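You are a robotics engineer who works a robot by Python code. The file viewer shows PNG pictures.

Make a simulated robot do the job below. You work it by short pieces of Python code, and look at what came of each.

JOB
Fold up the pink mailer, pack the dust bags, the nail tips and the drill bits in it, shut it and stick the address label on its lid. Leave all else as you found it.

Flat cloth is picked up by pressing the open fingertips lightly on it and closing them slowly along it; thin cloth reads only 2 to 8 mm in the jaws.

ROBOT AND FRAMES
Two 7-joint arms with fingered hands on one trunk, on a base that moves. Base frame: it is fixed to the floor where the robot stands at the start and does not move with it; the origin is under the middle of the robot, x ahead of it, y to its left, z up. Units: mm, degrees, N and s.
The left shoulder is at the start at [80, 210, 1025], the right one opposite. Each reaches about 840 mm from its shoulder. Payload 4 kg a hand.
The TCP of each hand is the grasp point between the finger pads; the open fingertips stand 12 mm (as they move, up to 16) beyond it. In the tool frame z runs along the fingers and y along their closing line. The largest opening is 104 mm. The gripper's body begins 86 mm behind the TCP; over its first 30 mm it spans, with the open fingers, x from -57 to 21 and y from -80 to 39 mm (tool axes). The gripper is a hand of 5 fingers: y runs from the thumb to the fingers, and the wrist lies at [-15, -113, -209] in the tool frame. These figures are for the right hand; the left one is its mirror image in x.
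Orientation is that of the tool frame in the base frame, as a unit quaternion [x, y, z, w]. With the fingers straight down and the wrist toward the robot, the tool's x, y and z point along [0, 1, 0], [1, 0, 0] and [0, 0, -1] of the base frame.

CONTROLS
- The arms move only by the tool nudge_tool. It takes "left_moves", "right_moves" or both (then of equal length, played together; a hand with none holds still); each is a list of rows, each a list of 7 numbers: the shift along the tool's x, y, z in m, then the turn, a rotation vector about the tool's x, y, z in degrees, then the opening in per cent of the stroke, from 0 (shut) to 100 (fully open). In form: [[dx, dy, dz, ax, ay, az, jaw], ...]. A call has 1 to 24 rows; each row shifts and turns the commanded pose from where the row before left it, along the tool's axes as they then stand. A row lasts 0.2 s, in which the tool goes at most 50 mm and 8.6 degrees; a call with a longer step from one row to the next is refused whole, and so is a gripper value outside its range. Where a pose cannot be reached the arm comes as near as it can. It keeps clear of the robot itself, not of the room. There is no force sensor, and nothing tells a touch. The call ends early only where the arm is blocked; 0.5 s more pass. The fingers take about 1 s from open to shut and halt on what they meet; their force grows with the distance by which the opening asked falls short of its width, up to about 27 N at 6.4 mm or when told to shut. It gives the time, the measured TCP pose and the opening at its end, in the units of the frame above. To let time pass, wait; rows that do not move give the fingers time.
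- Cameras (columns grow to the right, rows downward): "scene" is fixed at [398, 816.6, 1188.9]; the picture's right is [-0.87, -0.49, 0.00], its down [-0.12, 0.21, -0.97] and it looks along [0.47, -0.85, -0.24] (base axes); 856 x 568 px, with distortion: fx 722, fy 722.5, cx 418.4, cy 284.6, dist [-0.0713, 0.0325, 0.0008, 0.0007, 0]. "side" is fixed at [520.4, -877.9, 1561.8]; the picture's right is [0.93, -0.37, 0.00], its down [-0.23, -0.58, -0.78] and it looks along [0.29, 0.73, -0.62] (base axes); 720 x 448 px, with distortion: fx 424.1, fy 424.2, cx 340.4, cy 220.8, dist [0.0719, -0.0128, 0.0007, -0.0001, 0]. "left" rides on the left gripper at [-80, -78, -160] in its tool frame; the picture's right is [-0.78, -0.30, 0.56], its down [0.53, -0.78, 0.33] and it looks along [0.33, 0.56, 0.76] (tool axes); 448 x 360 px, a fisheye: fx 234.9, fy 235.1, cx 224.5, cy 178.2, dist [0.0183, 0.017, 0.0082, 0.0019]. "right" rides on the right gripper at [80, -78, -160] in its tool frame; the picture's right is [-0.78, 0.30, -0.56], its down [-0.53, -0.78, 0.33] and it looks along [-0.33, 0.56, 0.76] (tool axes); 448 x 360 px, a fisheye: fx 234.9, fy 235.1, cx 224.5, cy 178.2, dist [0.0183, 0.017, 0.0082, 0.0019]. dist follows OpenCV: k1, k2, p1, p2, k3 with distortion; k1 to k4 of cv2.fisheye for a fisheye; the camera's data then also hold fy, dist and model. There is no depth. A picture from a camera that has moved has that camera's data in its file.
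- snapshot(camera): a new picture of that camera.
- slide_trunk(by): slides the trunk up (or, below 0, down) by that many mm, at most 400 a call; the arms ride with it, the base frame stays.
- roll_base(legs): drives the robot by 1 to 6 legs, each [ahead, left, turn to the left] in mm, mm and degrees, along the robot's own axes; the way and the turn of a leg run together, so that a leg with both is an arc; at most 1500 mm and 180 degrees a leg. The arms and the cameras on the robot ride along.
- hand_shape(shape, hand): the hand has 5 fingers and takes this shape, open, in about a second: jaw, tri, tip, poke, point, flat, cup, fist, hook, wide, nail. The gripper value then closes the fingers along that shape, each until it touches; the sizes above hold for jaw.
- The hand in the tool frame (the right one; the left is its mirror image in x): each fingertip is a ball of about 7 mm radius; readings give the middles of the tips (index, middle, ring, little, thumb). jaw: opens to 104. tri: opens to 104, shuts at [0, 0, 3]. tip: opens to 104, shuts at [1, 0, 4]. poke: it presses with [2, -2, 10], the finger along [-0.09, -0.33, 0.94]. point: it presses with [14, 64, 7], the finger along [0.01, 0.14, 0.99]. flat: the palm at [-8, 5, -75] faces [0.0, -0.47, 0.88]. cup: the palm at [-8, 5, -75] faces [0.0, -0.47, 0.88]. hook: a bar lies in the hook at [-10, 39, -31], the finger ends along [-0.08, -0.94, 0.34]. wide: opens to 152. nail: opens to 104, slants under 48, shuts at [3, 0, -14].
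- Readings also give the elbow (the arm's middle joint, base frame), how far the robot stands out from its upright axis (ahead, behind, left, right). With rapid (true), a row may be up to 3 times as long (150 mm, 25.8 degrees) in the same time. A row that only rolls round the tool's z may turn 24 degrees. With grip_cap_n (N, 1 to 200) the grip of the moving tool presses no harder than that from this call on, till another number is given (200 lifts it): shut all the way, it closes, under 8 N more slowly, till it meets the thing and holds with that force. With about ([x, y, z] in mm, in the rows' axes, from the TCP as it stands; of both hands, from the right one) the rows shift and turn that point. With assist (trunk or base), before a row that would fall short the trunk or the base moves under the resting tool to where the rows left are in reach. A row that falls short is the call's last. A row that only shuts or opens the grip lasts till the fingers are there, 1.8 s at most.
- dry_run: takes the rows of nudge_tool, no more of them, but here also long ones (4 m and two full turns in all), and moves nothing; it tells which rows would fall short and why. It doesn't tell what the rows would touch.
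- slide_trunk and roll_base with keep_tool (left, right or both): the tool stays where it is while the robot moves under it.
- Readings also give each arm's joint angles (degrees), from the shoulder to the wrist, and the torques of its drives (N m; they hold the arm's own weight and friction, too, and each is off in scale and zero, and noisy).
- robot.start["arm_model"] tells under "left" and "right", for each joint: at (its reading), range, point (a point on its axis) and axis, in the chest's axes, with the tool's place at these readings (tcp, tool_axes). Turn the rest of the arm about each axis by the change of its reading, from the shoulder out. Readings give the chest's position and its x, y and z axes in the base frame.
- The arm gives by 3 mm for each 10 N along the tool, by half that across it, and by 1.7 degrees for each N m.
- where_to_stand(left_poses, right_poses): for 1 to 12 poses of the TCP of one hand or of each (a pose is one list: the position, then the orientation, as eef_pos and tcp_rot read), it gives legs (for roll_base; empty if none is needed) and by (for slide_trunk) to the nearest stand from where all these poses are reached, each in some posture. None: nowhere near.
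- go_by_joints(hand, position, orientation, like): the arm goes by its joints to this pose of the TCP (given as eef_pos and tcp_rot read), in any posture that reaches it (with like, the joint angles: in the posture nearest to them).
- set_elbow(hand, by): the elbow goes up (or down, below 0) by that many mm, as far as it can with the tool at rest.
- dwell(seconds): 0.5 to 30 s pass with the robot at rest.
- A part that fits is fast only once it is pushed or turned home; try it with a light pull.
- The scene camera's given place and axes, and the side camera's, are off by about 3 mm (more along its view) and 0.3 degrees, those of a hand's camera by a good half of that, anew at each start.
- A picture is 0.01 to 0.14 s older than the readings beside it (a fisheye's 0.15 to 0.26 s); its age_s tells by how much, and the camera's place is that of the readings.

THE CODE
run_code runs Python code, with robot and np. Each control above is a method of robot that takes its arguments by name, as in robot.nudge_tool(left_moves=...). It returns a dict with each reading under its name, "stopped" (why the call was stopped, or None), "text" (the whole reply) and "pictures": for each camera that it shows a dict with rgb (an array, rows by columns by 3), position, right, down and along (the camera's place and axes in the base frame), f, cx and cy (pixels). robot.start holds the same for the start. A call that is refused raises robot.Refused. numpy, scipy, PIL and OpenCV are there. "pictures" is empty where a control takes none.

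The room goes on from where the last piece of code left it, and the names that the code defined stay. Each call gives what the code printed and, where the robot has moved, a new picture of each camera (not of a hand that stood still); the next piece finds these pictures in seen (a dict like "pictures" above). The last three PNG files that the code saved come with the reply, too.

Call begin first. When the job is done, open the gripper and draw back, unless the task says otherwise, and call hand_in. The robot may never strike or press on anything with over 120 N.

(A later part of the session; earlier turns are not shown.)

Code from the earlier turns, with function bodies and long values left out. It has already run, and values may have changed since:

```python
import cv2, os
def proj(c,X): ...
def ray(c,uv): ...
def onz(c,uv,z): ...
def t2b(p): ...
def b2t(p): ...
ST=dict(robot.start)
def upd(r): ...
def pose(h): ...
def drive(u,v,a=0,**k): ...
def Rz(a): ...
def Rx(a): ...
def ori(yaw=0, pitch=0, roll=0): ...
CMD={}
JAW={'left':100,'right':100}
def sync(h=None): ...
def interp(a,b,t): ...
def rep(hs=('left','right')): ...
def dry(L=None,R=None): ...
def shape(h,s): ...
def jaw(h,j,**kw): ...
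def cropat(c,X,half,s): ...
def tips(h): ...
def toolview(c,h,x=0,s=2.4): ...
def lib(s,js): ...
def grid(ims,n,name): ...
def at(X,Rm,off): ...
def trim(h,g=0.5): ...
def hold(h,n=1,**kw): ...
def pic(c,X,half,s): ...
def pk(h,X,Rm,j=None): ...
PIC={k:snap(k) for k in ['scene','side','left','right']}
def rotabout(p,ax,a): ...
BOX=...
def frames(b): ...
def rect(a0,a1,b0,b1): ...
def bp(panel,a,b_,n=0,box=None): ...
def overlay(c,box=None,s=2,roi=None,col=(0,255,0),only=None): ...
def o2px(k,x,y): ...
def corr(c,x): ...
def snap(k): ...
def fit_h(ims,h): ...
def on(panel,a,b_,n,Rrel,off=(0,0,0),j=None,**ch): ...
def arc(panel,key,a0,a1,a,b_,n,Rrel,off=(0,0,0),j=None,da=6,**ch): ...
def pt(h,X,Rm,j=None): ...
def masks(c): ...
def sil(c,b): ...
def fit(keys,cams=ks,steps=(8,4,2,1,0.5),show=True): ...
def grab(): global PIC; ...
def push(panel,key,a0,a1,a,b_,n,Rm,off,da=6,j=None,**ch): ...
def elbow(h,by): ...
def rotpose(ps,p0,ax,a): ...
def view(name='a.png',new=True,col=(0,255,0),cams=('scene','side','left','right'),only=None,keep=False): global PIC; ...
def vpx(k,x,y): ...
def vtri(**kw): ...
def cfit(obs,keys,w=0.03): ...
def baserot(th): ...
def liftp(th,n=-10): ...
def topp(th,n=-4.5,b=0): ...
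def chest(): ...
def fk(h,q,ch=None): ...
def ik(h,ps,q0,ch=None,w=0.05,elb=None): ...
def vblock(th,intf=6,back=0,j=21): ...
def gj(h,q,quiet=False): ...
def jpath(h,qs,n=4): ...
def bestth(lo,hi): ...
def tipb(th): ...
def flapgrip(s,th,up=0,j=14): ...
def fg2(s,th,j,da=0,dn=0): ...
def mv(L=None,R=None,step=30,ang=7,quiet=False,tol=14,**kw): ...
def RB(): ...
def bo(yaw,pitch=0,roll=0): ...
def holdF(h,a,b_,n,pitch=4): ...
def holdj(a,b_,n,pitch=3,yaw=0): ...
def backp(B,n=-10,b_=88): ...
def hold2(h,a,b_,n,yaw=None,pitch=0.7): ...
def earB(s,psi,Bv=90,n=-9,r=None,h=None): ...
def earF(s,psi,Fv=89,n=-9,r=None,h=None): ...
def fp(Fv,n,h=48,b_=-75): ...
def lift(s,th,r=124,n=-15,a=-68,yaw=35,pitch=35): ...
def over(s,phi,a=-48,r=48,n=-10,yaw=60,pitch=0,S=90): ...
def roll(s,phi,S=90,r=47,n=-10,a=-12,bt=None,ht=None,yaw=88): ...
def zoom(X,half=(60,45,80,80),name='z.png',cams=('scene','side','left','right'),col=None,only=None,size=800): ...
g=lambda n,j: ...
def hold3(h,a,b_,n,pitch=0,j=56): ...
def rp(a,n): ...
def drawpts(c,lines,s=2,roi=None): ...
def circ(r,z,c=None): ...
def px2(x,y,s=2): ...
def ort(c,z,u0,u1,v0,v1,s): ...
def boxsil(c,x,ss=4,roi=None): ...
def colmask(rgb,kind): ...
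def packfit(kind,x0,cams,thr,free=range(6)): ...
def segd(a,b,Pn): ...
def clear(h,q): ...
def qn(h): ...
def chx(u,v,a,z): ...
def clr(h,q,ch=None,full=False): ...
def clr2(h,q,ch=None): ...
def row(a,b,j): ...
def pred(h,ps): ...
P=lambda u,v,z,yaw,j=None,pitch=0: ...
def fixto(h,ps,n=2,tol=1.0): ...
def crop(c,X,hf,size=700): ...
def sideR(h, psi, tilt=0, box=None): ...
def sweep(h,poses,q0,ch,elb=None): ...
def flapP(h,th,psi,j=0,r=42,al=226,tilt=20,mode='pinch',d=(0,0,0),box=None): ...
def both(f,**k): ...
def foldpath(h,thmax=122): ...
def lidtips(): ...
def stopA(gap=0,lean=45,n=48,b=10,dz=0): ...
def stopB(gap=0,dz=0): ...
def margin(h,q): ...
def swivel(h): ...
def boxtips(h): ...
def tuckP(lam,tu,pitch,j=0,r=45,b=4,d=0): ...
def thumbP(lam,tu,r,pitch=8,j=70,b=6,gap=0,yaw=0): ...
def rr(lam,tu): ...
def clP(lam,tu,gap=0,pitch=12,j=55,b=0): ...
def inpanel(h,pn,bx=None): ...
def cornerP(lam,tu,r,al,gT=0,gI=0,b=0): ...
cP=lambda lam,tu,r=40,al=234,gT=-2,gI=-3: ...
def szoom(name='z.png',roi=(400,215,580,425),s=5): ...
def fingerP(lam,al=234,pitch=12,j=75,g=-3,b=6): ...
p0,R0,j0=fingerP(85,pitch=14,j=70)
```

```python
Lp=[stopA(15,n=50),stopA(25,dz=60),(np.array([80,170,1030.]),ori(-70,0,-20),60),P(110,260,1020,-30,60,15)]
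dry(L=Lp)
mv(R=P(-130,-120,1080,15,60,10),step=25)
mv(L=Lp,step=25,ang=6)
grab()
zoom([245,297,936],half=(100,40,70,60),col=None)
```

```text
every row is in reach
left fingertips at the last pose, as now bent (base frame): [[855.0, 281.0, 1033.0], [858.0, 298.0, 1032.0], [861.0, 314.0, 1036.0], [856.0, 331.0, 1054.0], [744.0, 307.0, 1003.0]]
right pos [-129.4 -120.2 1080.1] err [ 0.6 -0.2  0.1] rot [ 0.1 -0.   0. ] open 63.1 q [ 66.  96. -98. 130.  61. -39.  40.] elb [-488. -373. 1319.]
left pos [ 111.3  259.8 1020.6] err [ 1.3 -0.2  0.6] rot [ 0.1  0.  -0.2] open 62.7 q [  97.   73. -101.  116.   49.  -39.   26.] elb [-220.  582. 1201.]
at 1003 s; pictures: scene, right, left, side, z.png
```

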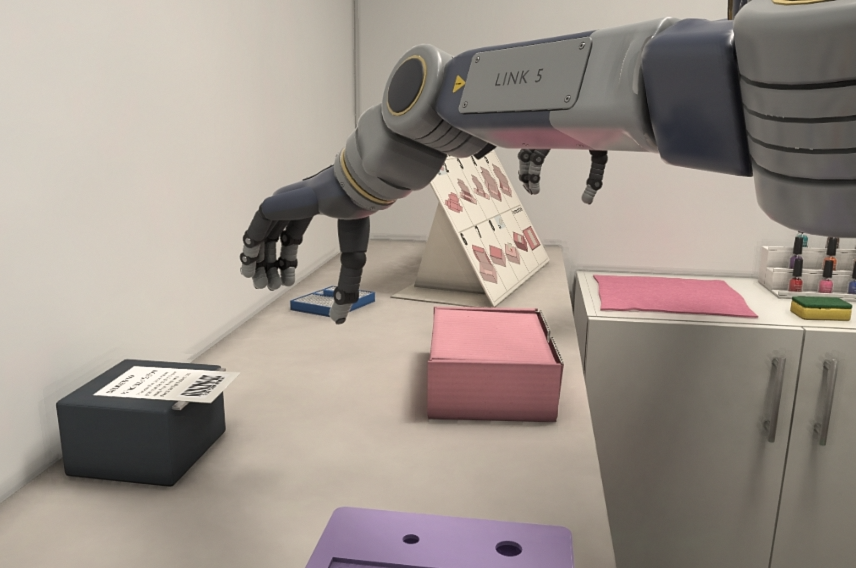

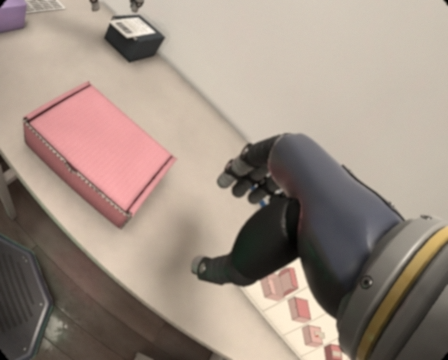

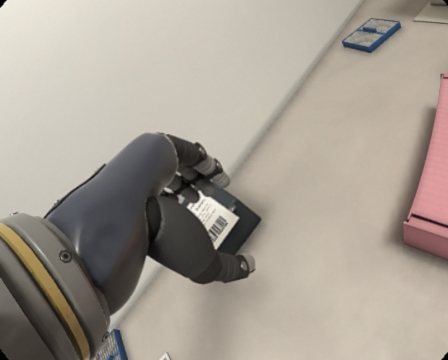

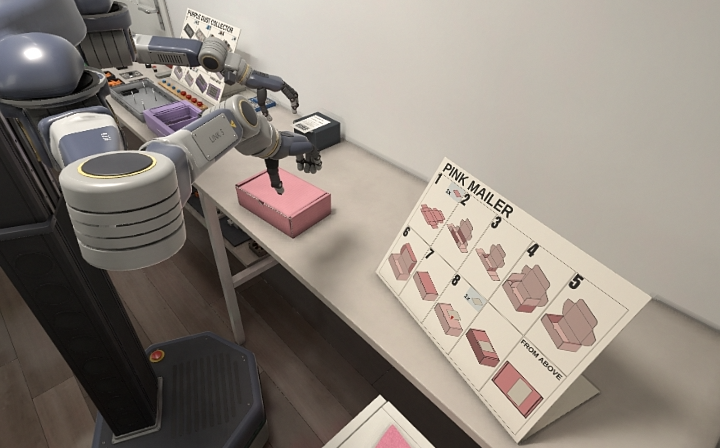

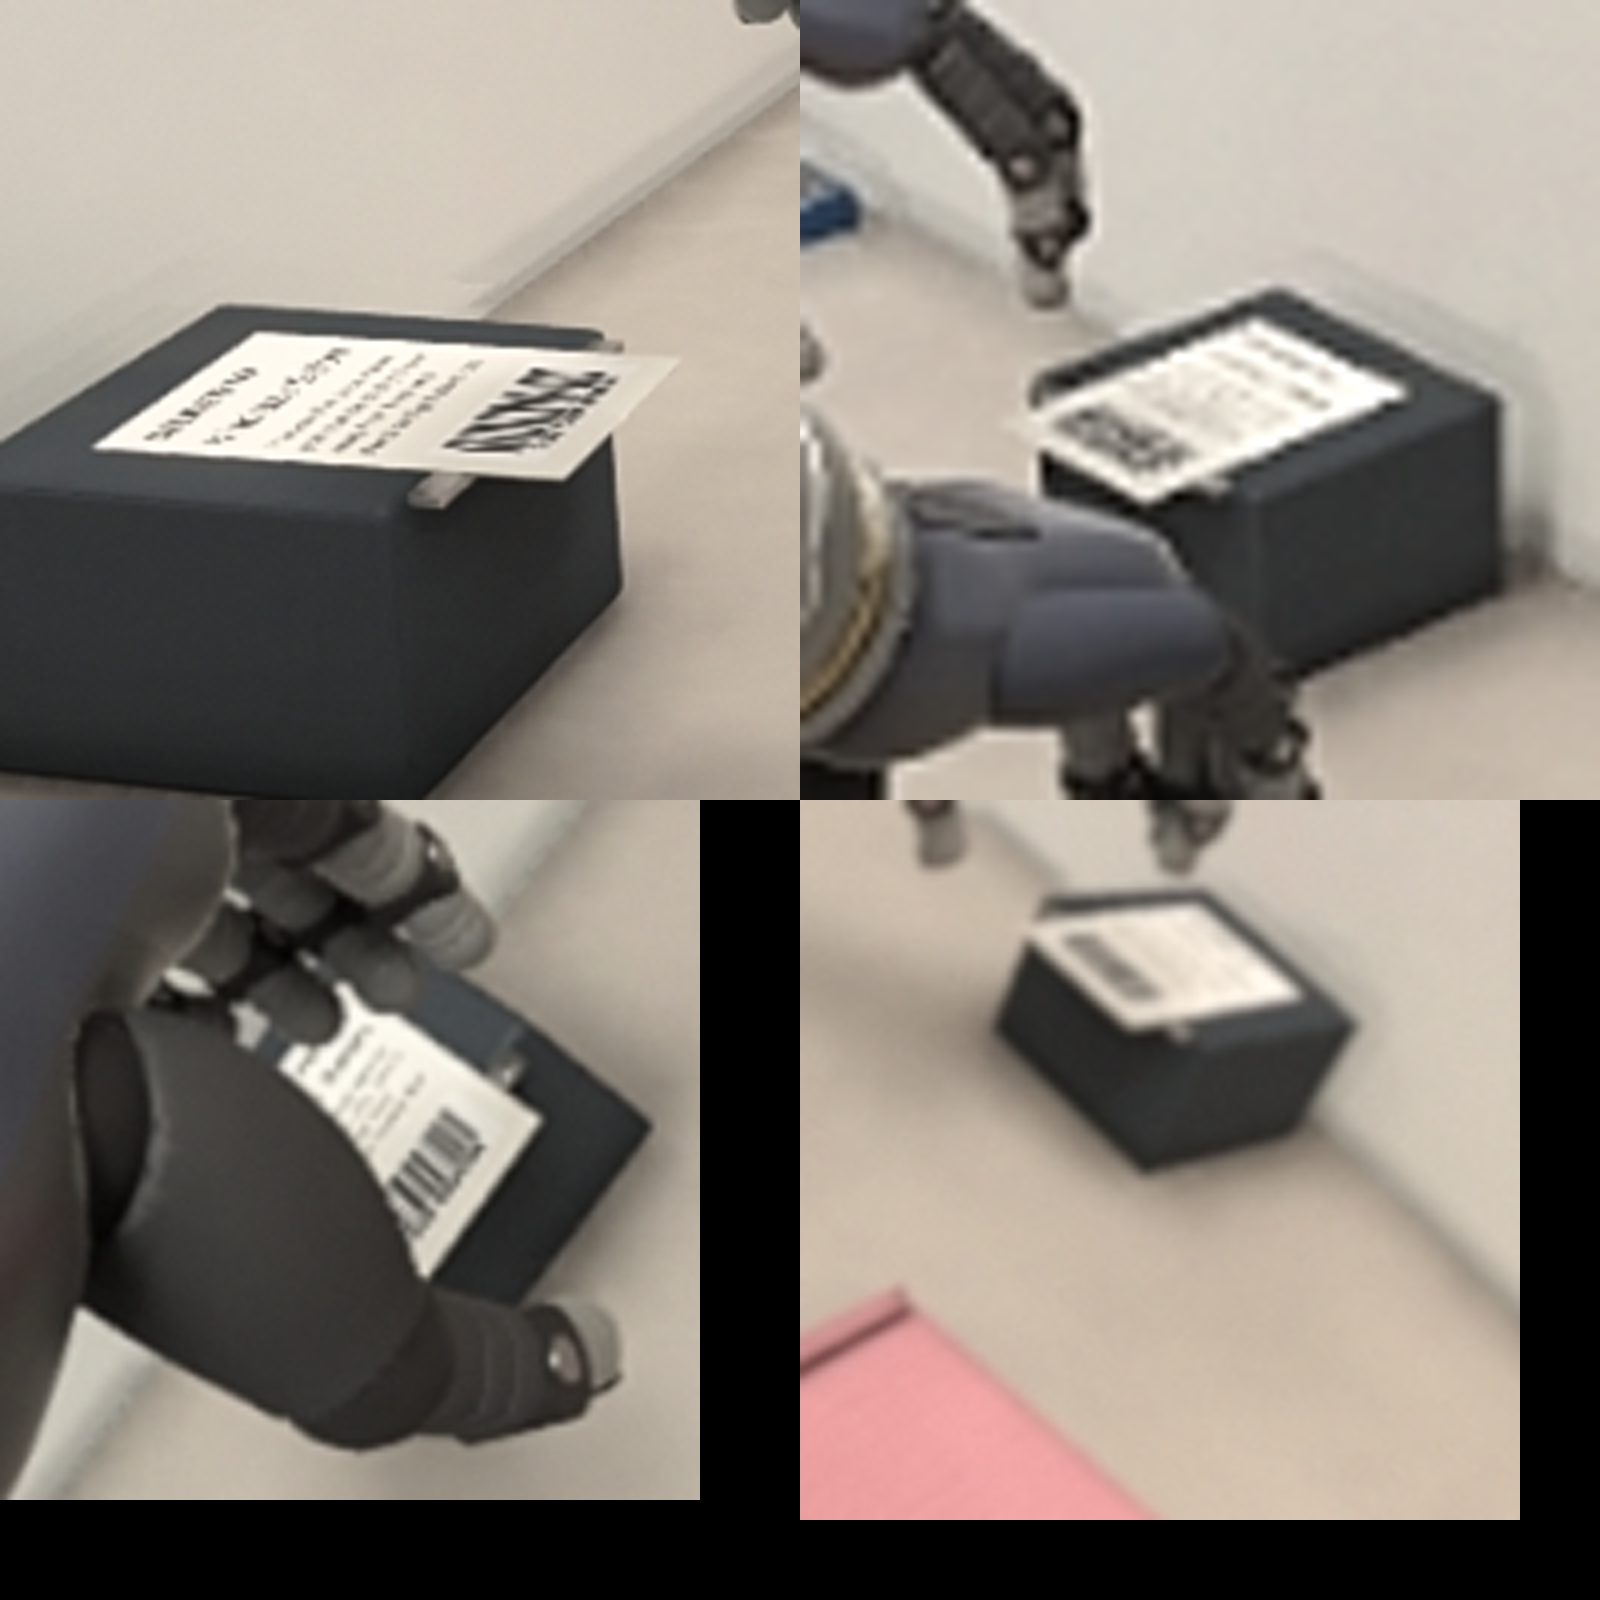

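```python
def tr(obs):
    A=np.zeros((3,3)); B_=np.zeros(3); L=[]
    for k,px,py in obs:
        c=PIC[k]; d=ray(c,vpx(k,px,py))[0]; d/=np.linalg.norm(d); o=np.array(c['position']); w=1/np.linalg.norm(o-t2b([245,297,936]))**2*c['f']**2
        Pm=np.eye(3)-np.outer(d,d); A+=w*Pm; B_+=w*Pm@o; L.append((Pm,o))
    X=np.linalg.solve(A,B_); return b2t(X).round(1),[round(float(np.linalg.norm(Pm@(X-o))),1) for Pm,o in L]
print('NL',tr([('scene',567,480),('side',1010,428),('right',1025,935)]))
print('NR',tr([('scene',684,357),('side',1147,502),('right',1135,1030),('left',543,1119)]))
print('FR',tr([('scene',257,333),('side',1408,392),('right',1303,995)]))
print('FL',tr([('scene',93,447),('side',1255,320),('right',1200,905)]))
for nm,px in(('NL',(567,480)),('NR',(684,357)),('FR',(257,333)),('FL',(93,447)),('barL',(443,492)),('barR',(622,342))):
    print(nm,b2t(onz(PIC['scene'],vpx('scene',*px),936.5)).round(1))
# card, rectified from the side camera
c=PIC['side']; C=[np.array(x,float) for x in([109,-323,1126],[7,-729,1125],[-135,-696,861],[-32,-287,861])]
W,H=1680,1200; uu,vv=np.meshgrid(np.linspace(0,1,W),np.linspace(0,1,H))
X=(C[0]*((1-uu)*(1-vv))[...,None]+C[1]*(uu*(1-vv))[...,None]+C[2]*(uu*vv)[...,None]+C[3]*((1-uu)*vv)[...,None]).reshape(-1,3)
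uv=proj(c,t2b(X)).reshape(H,W,2).astype(np.float32)
im=cv2.remap(c['rgb'],uv[...,0],uv[...,1],cv2.INTER_CUBIC)
grid([cv2.resize(im[620:,600:],None,fx=1.6,fy=1.6)],1,'card.png')
```

```text
NL (array([187.6, 330.3, 935. ]), [0.3, 1.1, 1.8])
NR (array([190.1, 254.7, 936.5]), [0.3, 2.5, 1.5, 1.0])
FR (array([303.9, 261.8, 937.8]), [0.2, 1.1, 2.6])
FL (array([301.5, 338.6, 937.9]), [0.3, 1.3, 3.6])
NL [185.5 334.2 936.5]
NR [189.8 255.7 936.5]
FR [305.5 259.  936.5]
FL [303.  336.2 936.5]
barL [210.  345.5 936.5]
barR [209.6 248.3 936.5]
at 1003 s; pictures: card.png
```

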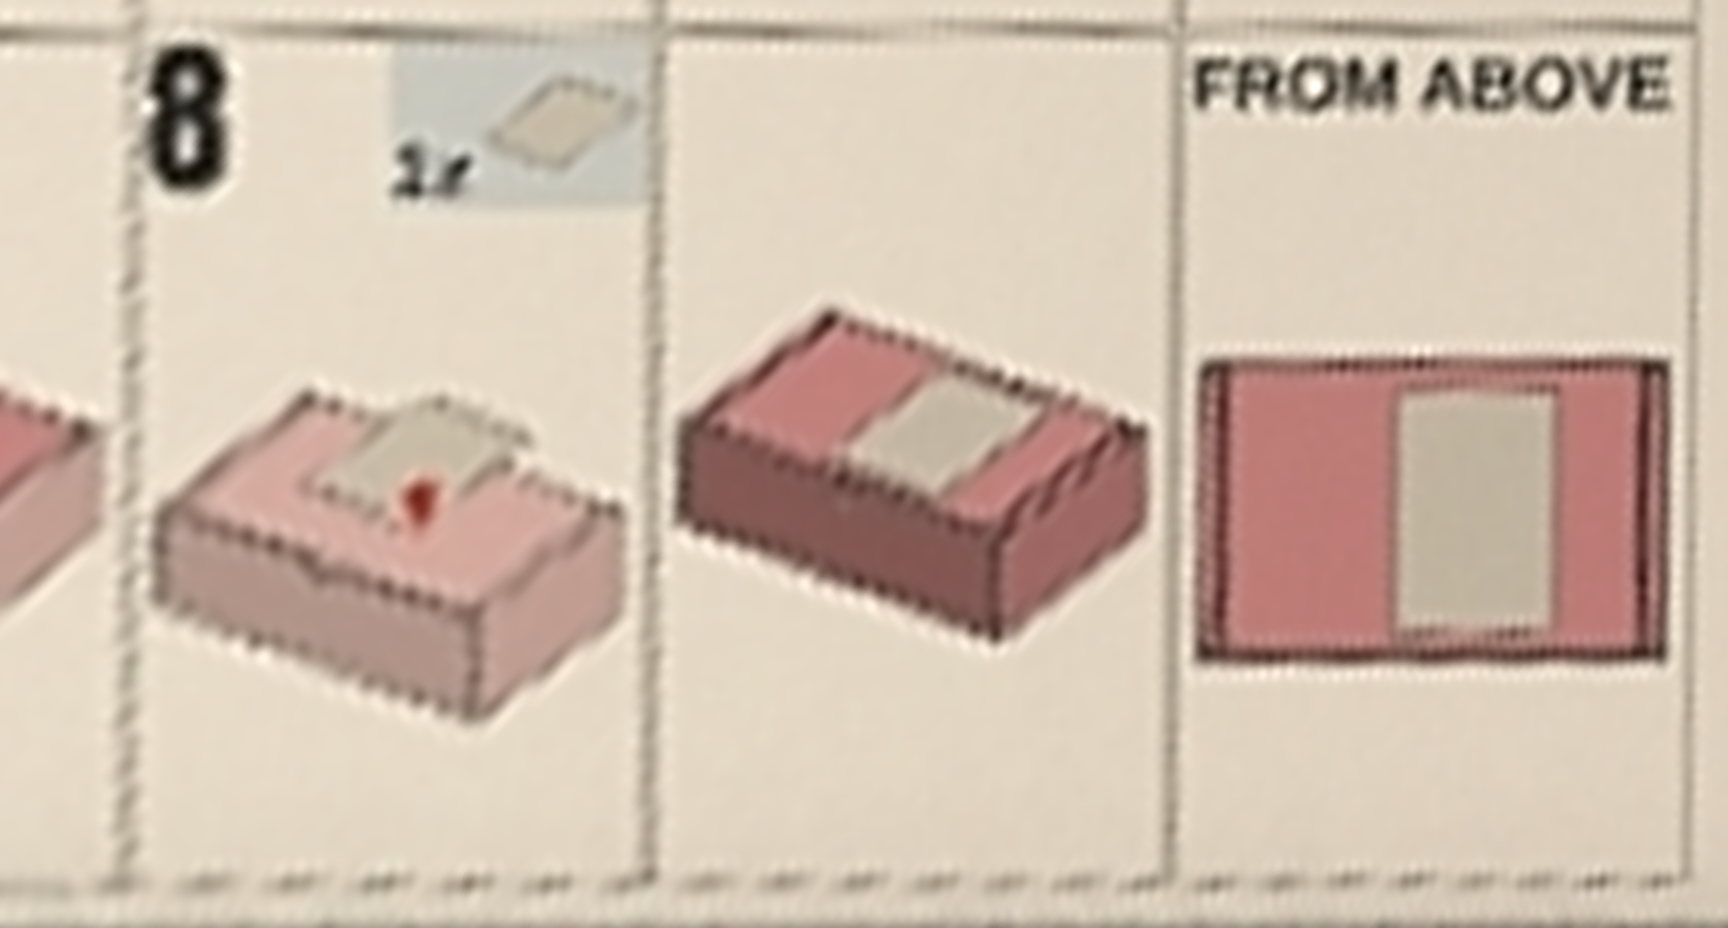

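```python
LAB=np.array([188.5,294,936.0]); LY=1.8
def labP(du,dz=0,j=30,pitch=61,dv=0):
    Rm=ori(LY,pitch); X=LAB+Rz(LY)@[du,dv,dz]
    return (at(X,Rm,[2,-0.5,3.4]),Rm,j)
Lp=[P(120,290,1010,-8,40,38),labP(-40,30,35,55),labP(-30,4,35)]
dry(L=Lp+[labP(12)])
q=qn('left'); a=pose('left')
for b_ in Lp+[labP(12)]:
    for t in(.5,1):
        q,e=ik('left',interp(a,b_[:2],t),q,w=0.05); p,Rm,J=fk('left',q); print(q.round(),round(e),'tcp',p.round(),'cam',(p+Rm@[-80,-78,-160]).round(),'wr',J[5].round(),'elb',J[3].round())
    a=b_[:2]
```

```text
every row is in reach
left fingertips at the last pose, as now bent (base frame): [[893.0, 361.0, 970.0], [887.0, 376.0, 970.0], [878.0, 390.0, 973.0], [863.0, 400.0, 981.0], [856.0, 352.0, 903.0]]
[ 107.   60. -109.  120.   15.  -36.   44.] 0 tcp [ 116.  275. 1015.] cam [ -44.  243. 1122.] wr [ -64.  350. 1152.] elb [-272.  567. 1139.]
[ 107.   62. -125.  120.  -33.  -42.   91.] 0 tcp [ 120.  290. 1010.] cam [ -49.  233. 1088.] wr [ -94.  335. 1105.] elb [-268.  575. 1154.]
[ 107.   53. -131.  112.  -56.  -48.  105.] 0 tcp [133. 290. 989.] cam [ -41.  219. 1042.] wr [ -96.  317. 1051.] elb [-270.  553. 1117.]
[ 104.   46. -134.  101.  -73.  -57.  117.] 0 tcp [146. 291. 968.] cam [-27. 205. 996.] wr [-91. 298. 995.] elb [-260.  529. 1087.]
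[ 102.   45. -134.   95.  -79.  -59.  123.] 0 tcp [151. 291. 955.] cam [-23. 205. 974.] wr [-87. 298. 970.] elb [-253.  523. 1081.]
[  99.   43. -134.   89.  -84.  -62.  128.] 0 tcp [156. 291. 942.] cam [-19. 205. 951.] wr [-83. 299. 944.] elb [-246.  515. 1074.]
[  96.   42. -130.   86.  -83.  -60.  129.] 0 tcp [177. 292. 940.] cam [  2. 206. 949.] wr [-62. 299. 942.] elb [-234.  509. 1071.]
[  91.   42. -125.   82.  -83.  -58.  130.] 0 tcp [198. 292. 938.] cam [ 23. 207. 947.] wr [-41. 300. 940.] elb [-221.  503. 1069.]
at 1003 s; pictures: scene, side
```

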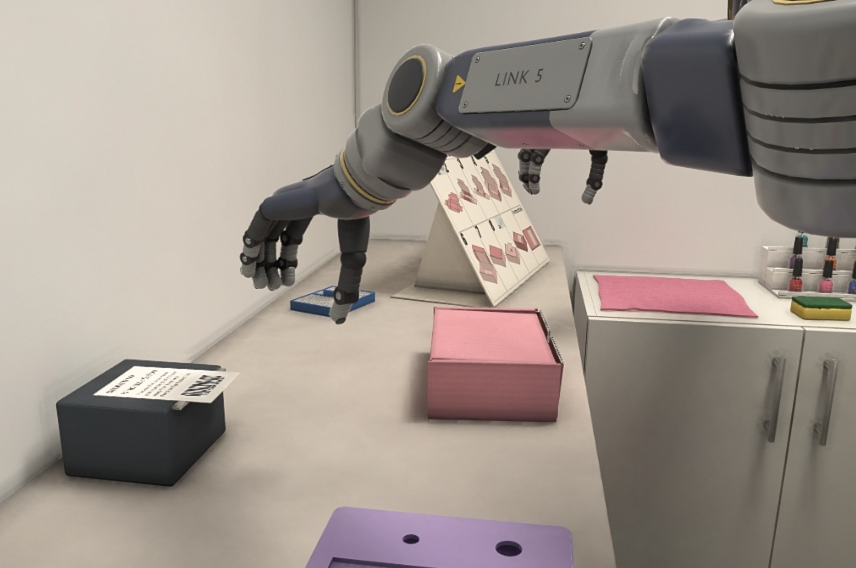

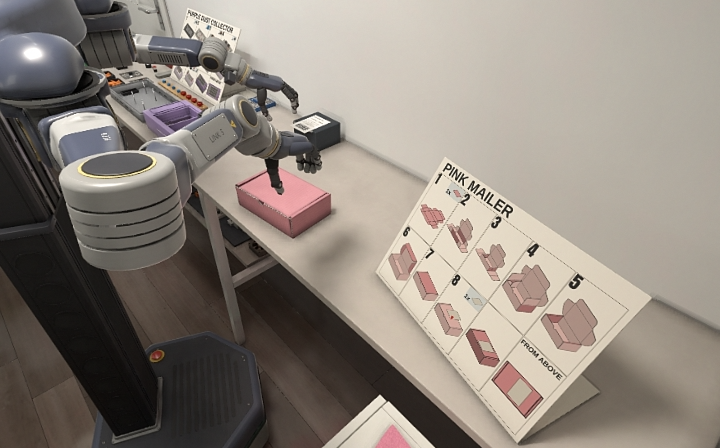

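```python
HY=-10
def labP(du,dz=0,j=30,pitch=61,dv=0):
    Rm=ori(LY+HY,pitch); X=LAB+Rz(LY)@[du,dv,dz]
    return (at(X,Rm,[2,-0.5,3.4]),Rm,j)
def plcP(a,b_,n,pitch=70,j=0):
    Rm=bo(HY,pitch); return (at(bp('base',a,b_,n),Rm,[2,-0.5,3.4]),Rm,j)
def prsP(a,b_,n,yaw=70,pitch=0):
    Rm=bo(yaw,pitch); return (at(bp('base',a,b_,n),Rm,[13,62,1]),Rm,None)
for bu,bv,hd in((-448,148,-25),(-520,130,-5),(-560,130,0),(-600,130,-10),(-540,180,-10)):
    ch=chx(bu,bv,hd,1285); o=[]; q=np.array([70,40,-110,80,-60,-55,120.])
    for ps in(labP(-40,30),labP(12),labP(-110,60),plcP(-48,-20,130),plcP(-48,-20,95)):
        q,e=ik('left',ps,q,ch=ch,w=0.01,elb=1090); o.append((round(e),round(margin('left',q)),q.round().astype(int).tolist()))
    qr,e=ik('right',prsP(45,-20,73),np.array([50,70,-90,90,80,-50,0.]),ch=ch,w=0.01)
    print(bu,bv,hd,*o,('R',round(e),round(margin('right',qr))),sep='\n   ')
```

```text
-448
   148
   -25
   (0, 0, [107, 50, -137, 96, -92, -53, 137])
   (0, 12, [95, 47, -128, 82, -93, -52, 144])
   (21, 0, [107, 61, -147, 111, -82, -62, 129])
   (0, 0, [24, 16, -117, 86, -89, -115, 95])
   (0, 0, [22, 14, -115, 78, -87, -115, 102])
   ('R', 0, 50)
-520
   130
   -5
   (0, 32, [57, 48, -110, 73, -84, -45, 140])
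   (0, 19, [43, 48, -104, 54, -89, -45, 153])
   (0, 26, [73, 47, -121, 92, -81, -46, 128])
   (0, 0, [47, -32, -74, 79, -164, -51, 132])
   (0, 0, [49, -30, -76, 71, -164, -56, 135])
   ('R', 0, 51)
-560
   130
   0
   (0, 26, [39, 49, -99, 60, -86, -41, 146])
   (0, 7, [22, 49, -89, 35, -99, -41, 165])
   (0, 38, [55, 48, -109, 82, -79, -43, 131])
   (0, 9, [-11, 47, -112, 73, -50, -106, 115])
   (0, 7, [-16, 47, -116, 65, -44, -108, 123])
   ('R', 0, 49)
-600
   130
   -10
   (0, 22, [51, 49, -98, 58, -90, -39, 150])
   (0, 3, [33, 50, -88, 33, -103, -41, 169])
   (0, 38, [67, 48, -109, 81, -82, -41, 134])
   (0, 9, [4, 47, -115, 75, -52, -106, 115])
   (0, 8, [-2, 47, -119, 68, -46, -107, 123])
   ('R', 0, 32)
-540
   180
   -10
   (0, 37, [54, 48, -110, 72, -77, -49, 135])
   (0, 24, [41, 48, -103, 53, -82, -48, 148])
   (0, 27, [68, 47, -120, 91, -74, -53, 123])
   (0, 0, [62, -34, -85, 71, -164, -54, 129])
   (0, 0, [66, -31, -88, 63, -164, -59, 132])
   ('R', 0, 45)
at 1003 s; pictures: none, as the robot has not moved
```

```python
out=[]
for bu in(-620,-680,-740):
  for bv in(-60,20,100):
    for hd in(10,0,-12):
      for cz in(1285,1200):
        ch=chx(bu,bv,hd,cz); q=np.array([50,40,-110,85,-70,-60,120.]); m=[]
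        for ps in(plcP(-48,-20,130),plcP(-48,-20,95)):
            q,e=ik('left',ps,q,ch=ch,w=0.01,elb=cz-240); m.append(margin('left',q)-10*e)
        qr,e=ik('right',prsP(45,-20,73,yaw=55),np.array([50,70,-90,90,80,-50,0.]),ch=ch,w=0.01)
        out.append((round(min(min(m),margin('right',qr)-10*e)),bu,bv,hd,cz,q.round().astype(int).tolist(),qr.round().astype(int).tolist()))
for o in sorted(out,reverse=True)[:10]: print(o)
```

```text
(48, -680, 100, 10, 1200, [-15, 38, -69, 62, -79, -64, 110], [42, 76, -77, 56, 96, -65, -44])
(47, -680, 20, 10, 1200, [8, 37, -86, 74, -78, -61, 112], [33, 77, -79, 56, 93, -60, -35])
(45, -620, 20, 10, 1200, [16, 36, -100, 85, -76, -70, 108], [42, 76, -84, 75, 89, -58, -23])
(45, -680, -60, 10, 1200, [29, 36, -96, 82, -83, -53, 117], [22, 78, -80, 52, 91, -57, -28])
(43, -680, 20, 10, 1285, [0, 37, -90, 56, -81, -68, 129], [31, 69, -81, 50, 92, -53, -42])
(41, -680, 100, 0, 1200, [3, 37, -82, 71, -75, -71, 107], [23, 78, -75, 43, 98, -65, -49])
(40, -620, 100, 10, 1200, [-9, 37, -84, 73, -73, -75, 106], [53, 75, -82, 75, 93, -63, -35])
(40, -680, 100, 10, 1285, [-24, 38, -71, 42, -82, -70, 128], [40, 68, -79, 51, 94, -58, -52])
(40, -680, 20, 0, 1200, [27, 36, -97, 82, -77, -66, 110], [14, 79, -77, 42, 96, -61, -41])
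(39, -680, -60, 10, 1285, [22, 36, -101, 64, -88, -63, 133], [20, 70, -82, 45, 90, -50, -35])
at 1003 s; pictures: none, as the robot has not moved
```

```python
mv(L=P(110,260,1060,-30,40,20),quiet=True)
drive(-525,150,-8); sync(); rep()
Lp=[P(90,310,1030,-10,35,38),labP(-45,35,35,55),labP(-25,4,35)]
dry(L=Lp+[labP(12)])
mv(L=Lp,step=25,ang=6)
print(tips('left').round(1))
grab()
zoom([195,295,936],half=(100,40,70,60),col=None)
```

```text
base [-526.4  151.4   -8. ]
left pos [ -23.3  416.5 1060.9] err [0. 0. 0.] rot [0. 0. 0.] open 41.8 q [100.  74. -98. 120.  50. -37.  26.] elb [-445.  632. 1208.]
right pos [-143.3  -16.5 1082.6] err [0. 0. 0.] rot [0. 0. 0.] open 63.1 q [ 66.  96. -98. 130.  61. -39.  40.] elb [-413. -363. 1322.]
every row is in reach
left fingertips at the last pose, as now bent (base frame): [[890.0, 356.0, 960.0], [886.0, 373.0, 960.0], [880.0, 388.0, 962.0], [867.0, 400.0, 969.0], [861.0, 356.0, 910.0]]
left pos [162.4 291.  939.2] err [ 1.9 -0.6 -2.9] rot [-0.1  0.3  0.1] open 38.2 q [ 11.  13.  -5.  65. -15.  22.  16.] elb [-371.  352.  991.]
[[176.5 283.8 961.2]
 [179.3 299.  959.2]
 [178.6 315.7 961.9]
 [171.9 333.2 969.3]
 [152.3 292.8 915.5]]
at 1010 s; pictures: scene, right, left, side, z.png
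```

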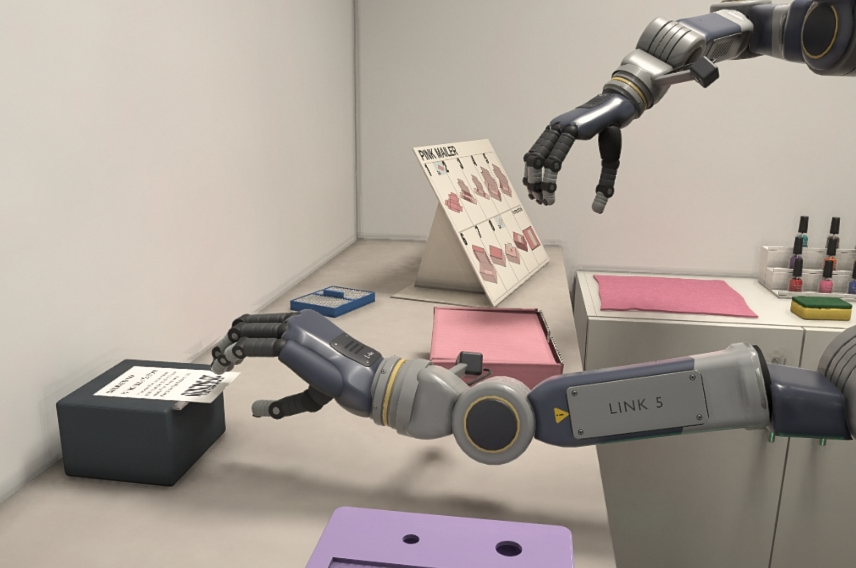

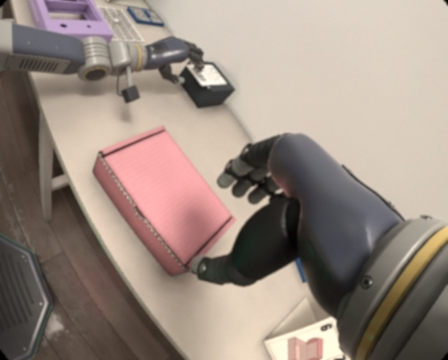

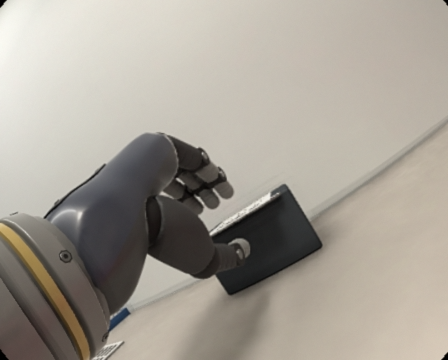

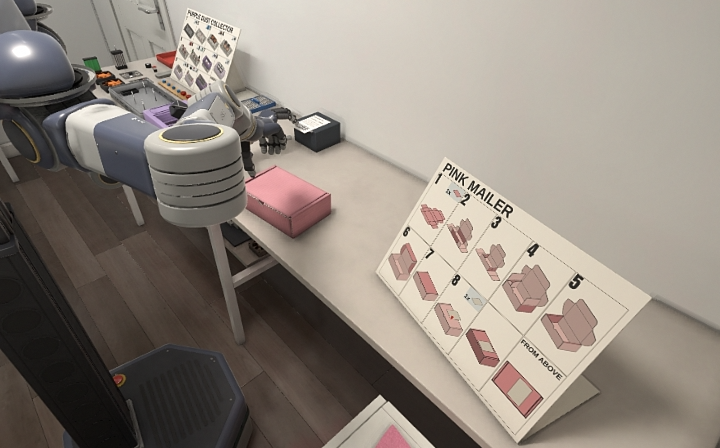

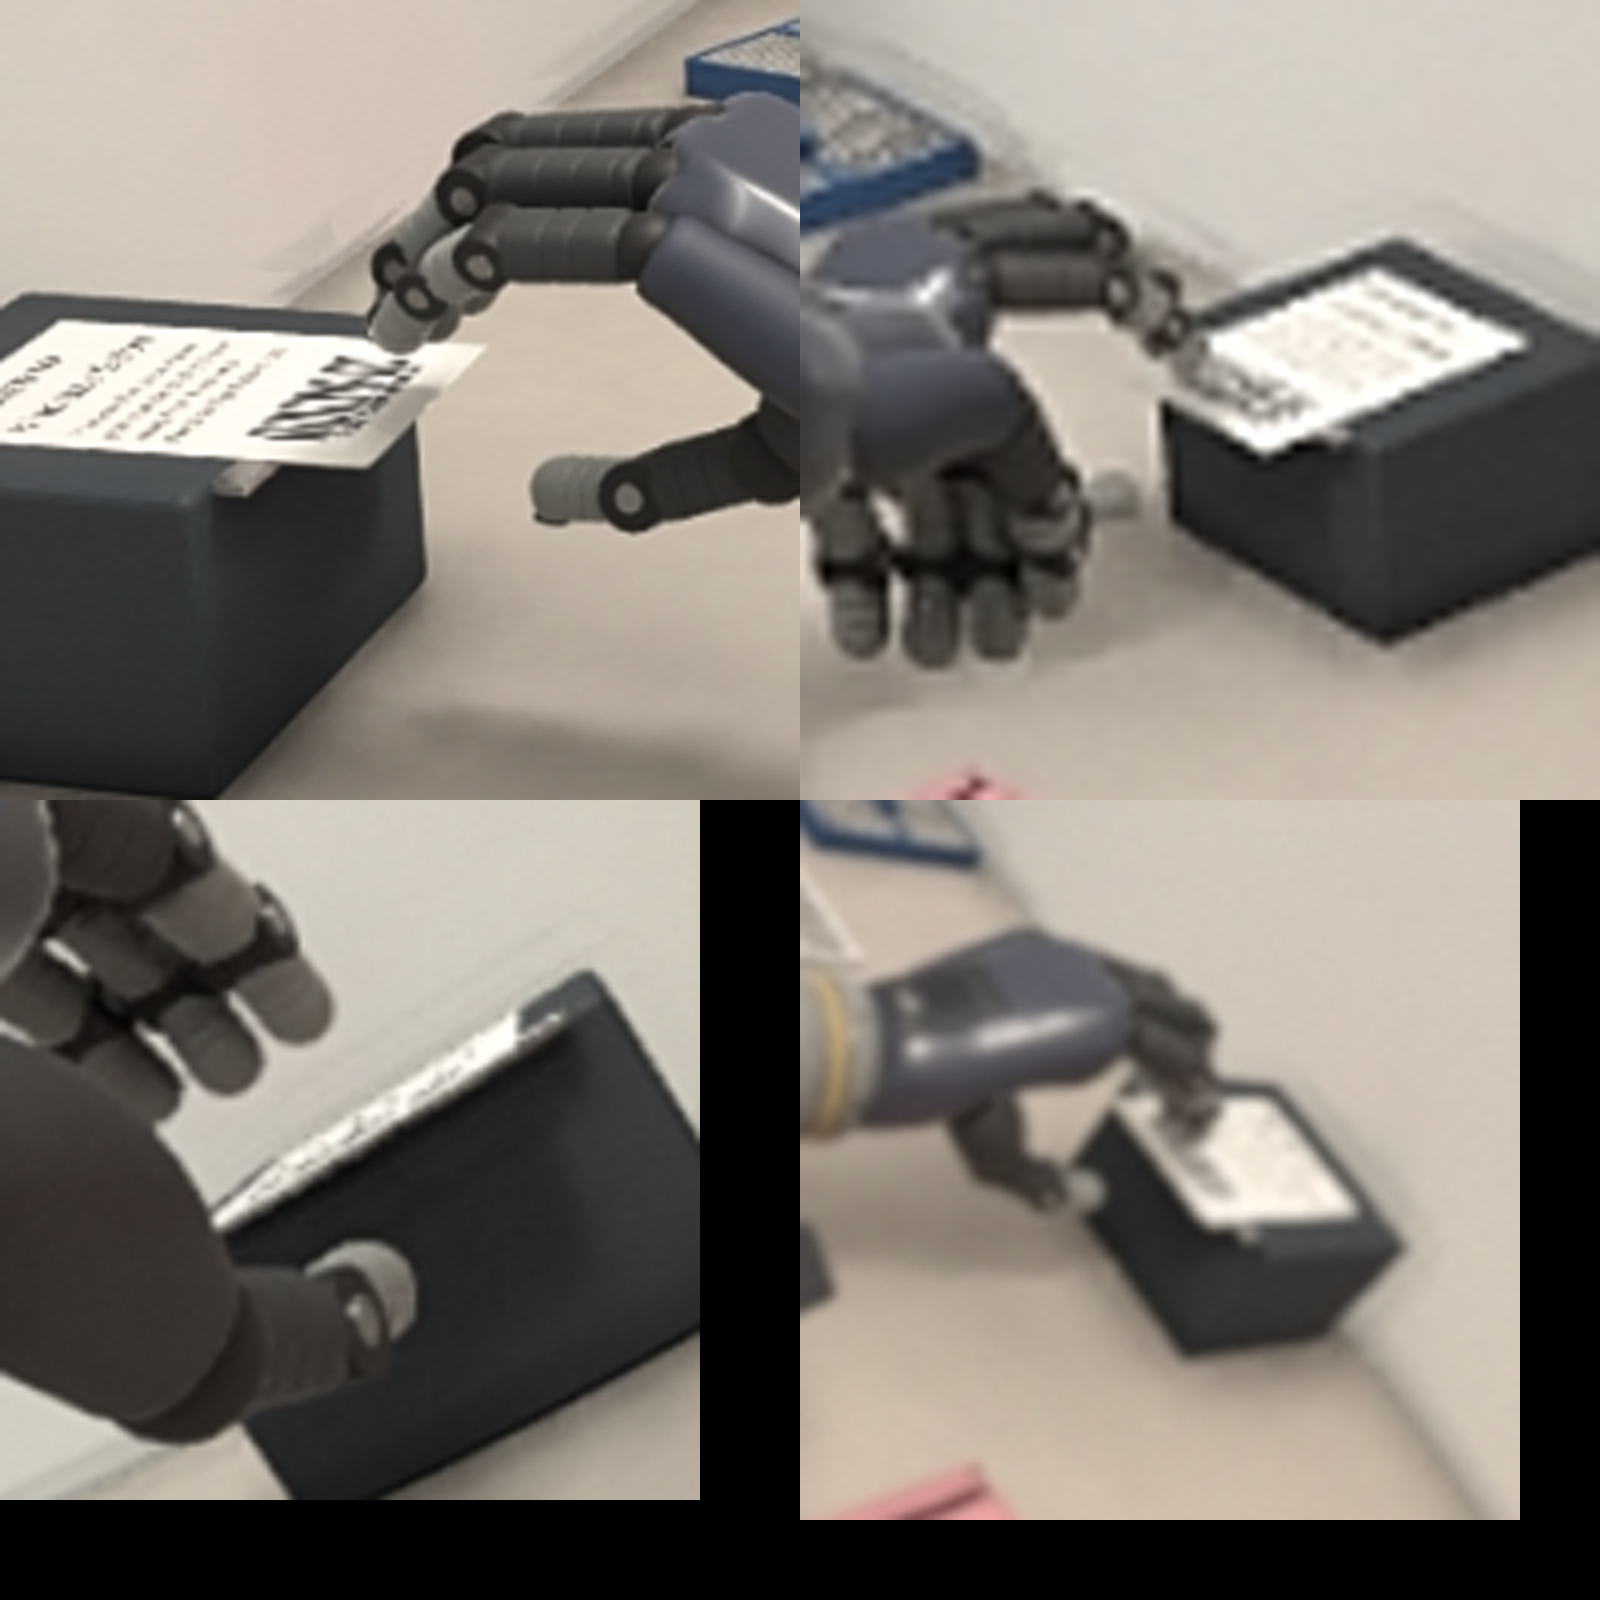

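```python
def mark(k,pts,X,hf,size=800,r=7):
    c=PIC[k]; uv=proj(c,t2b(X))[0]; H,W=c['rgb'].shape[:2]; x0=int(np.clip(uv[0]-hf,0,W-2*hf)); y0=int(np.clip(uv[1]-hf,0,H-2*hf)); s=size/(2*hf)
    im=cv2.resize(c['rgb'][y0:y0+2*hf,x0:x0+2*hf],(size,size),interpolation=cv2.INTER_CUBIC).copy()
    for p,rad in pts:
        u=(proj(c,t2b(p))[0]-[x0,y0]+.5)*s-.5; d=np.linalg.norm(t2b(p)-c['position'])
        cv2.circle(im,(int(u[0]),int(u[1])),max(2,int(rad*c['f']/d*s)),(0,255,0),1,cv2.LINE_AA)
    return im
sync('left')
mv(L=[labP(-5,0,30,63),labP(11.5,0,22,63)],step=8,ang=3)
print(tips('left').round(1))
grab()
pts=[(t,7) for t in tips('left')[[0,1,4]]]+[(LAB+Rz(LY)@[0,s*38,0],0) for s in(1,-1)]+[(np.array([209.5,v,936]),0) for v in(248,346)]
grid([mark('scene',pts,[195,295,936],60),mark('left',pts,[195,285,936],55)],2,'z.png')
```

```text
left pos [196.7 293.3 940.6] err [-0.3  0.5  2.6] rot [ 0. -0.  0.] open 24.6 q [ 10.  20.  -4.  54. -13.  27.  14.] elb [-335.  349.  998.]
[[206.9 286.  955.5]
 [209.3 303.2 955.5]
 [209.3 318.1 957.5]
 [201.6 335.5 965.2]
 [191.3 292.6 925.5]]
at 1012 s; pictures: scene, left, side, z.png
```

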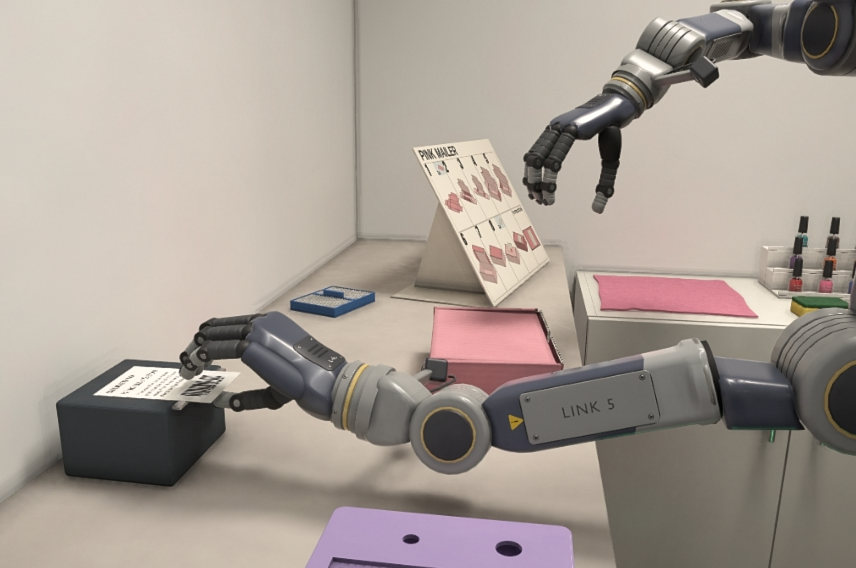

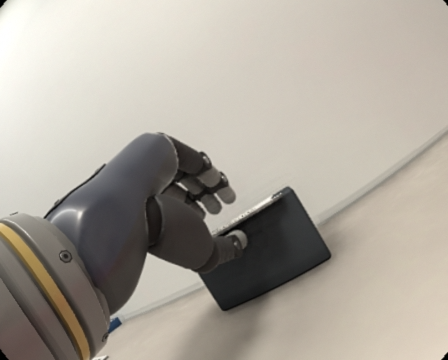

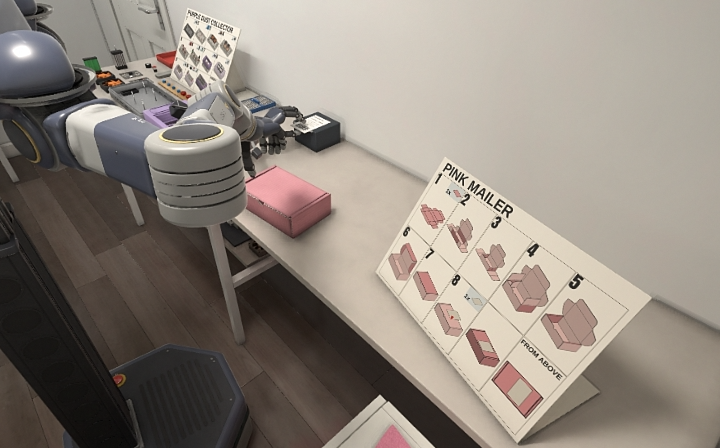

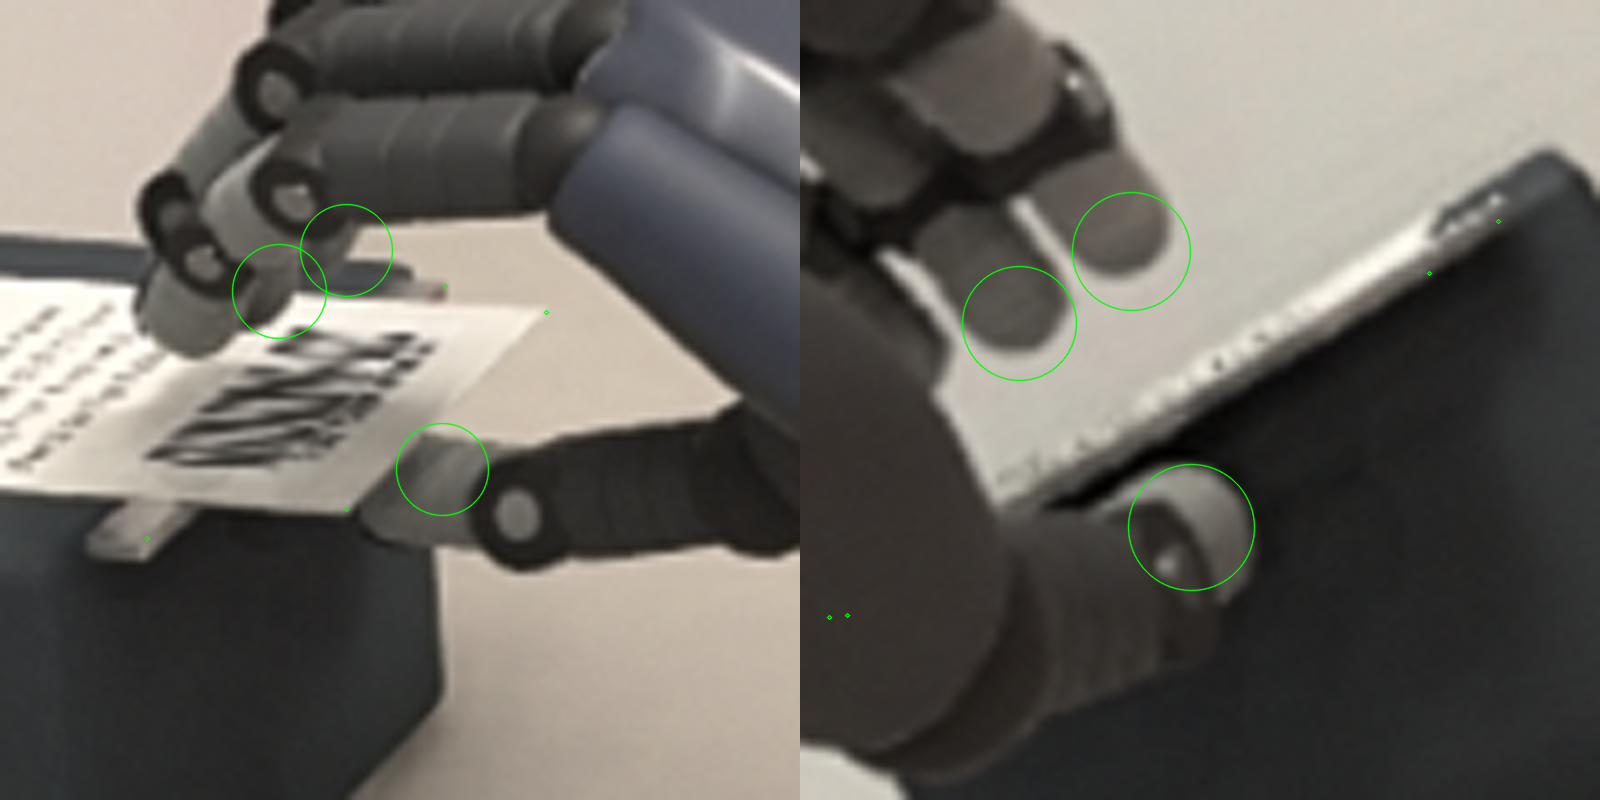

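```python
p,Rm=pose('left'); sync('left')
mv(L=(p+[-1.5,0,-1.5],Rm,12),step=2)
mv(L=(None,None,0),grip_cap_n=15)
print(tips('left').round(1),ST['left_fingertips'])
grab()
pts=[(LAB+Rz(LY)@[0,s*38,0],0) for s in(1,-1)]
grid([mark('scene',pts,[225,295,936],95),mark('left',pts,[195,285,936],55)],2,'z.png')
```

```text
left pos [194.3 293.5 938.3] err [-0.9  0.2 -0.8] rot [0. 0. 0.] open 18.1 q [ 10.  20.  -4.  54. -13.  27.  14.] elb [-333.  349.  999.]
left pos [194.5 293.8 940.5] err [-0.7  0.5  1.4] rot [ 0.1 -0.4 -0.1] open 2.1 q [ 10.  20.  -4.  54. -13.  28.  14.] elb [-332.  352.  998.]
[[198.7 287.8 945.2]
 [201.5 303.6 945.5]
 [200.7 320.4 944.3]
 [192.3 337.6 950.6]
 [194.1 294.2 934.8]] [[-5.3, 6.5, 2.4], [10.8, 6.9, 2.7], [27.3, 4.3, 0.4], [43.1, 5.1, -12.0], [0.4, -5.3, 2.1]]
at 1014 s; pictures: scene, left, side, z.png
```

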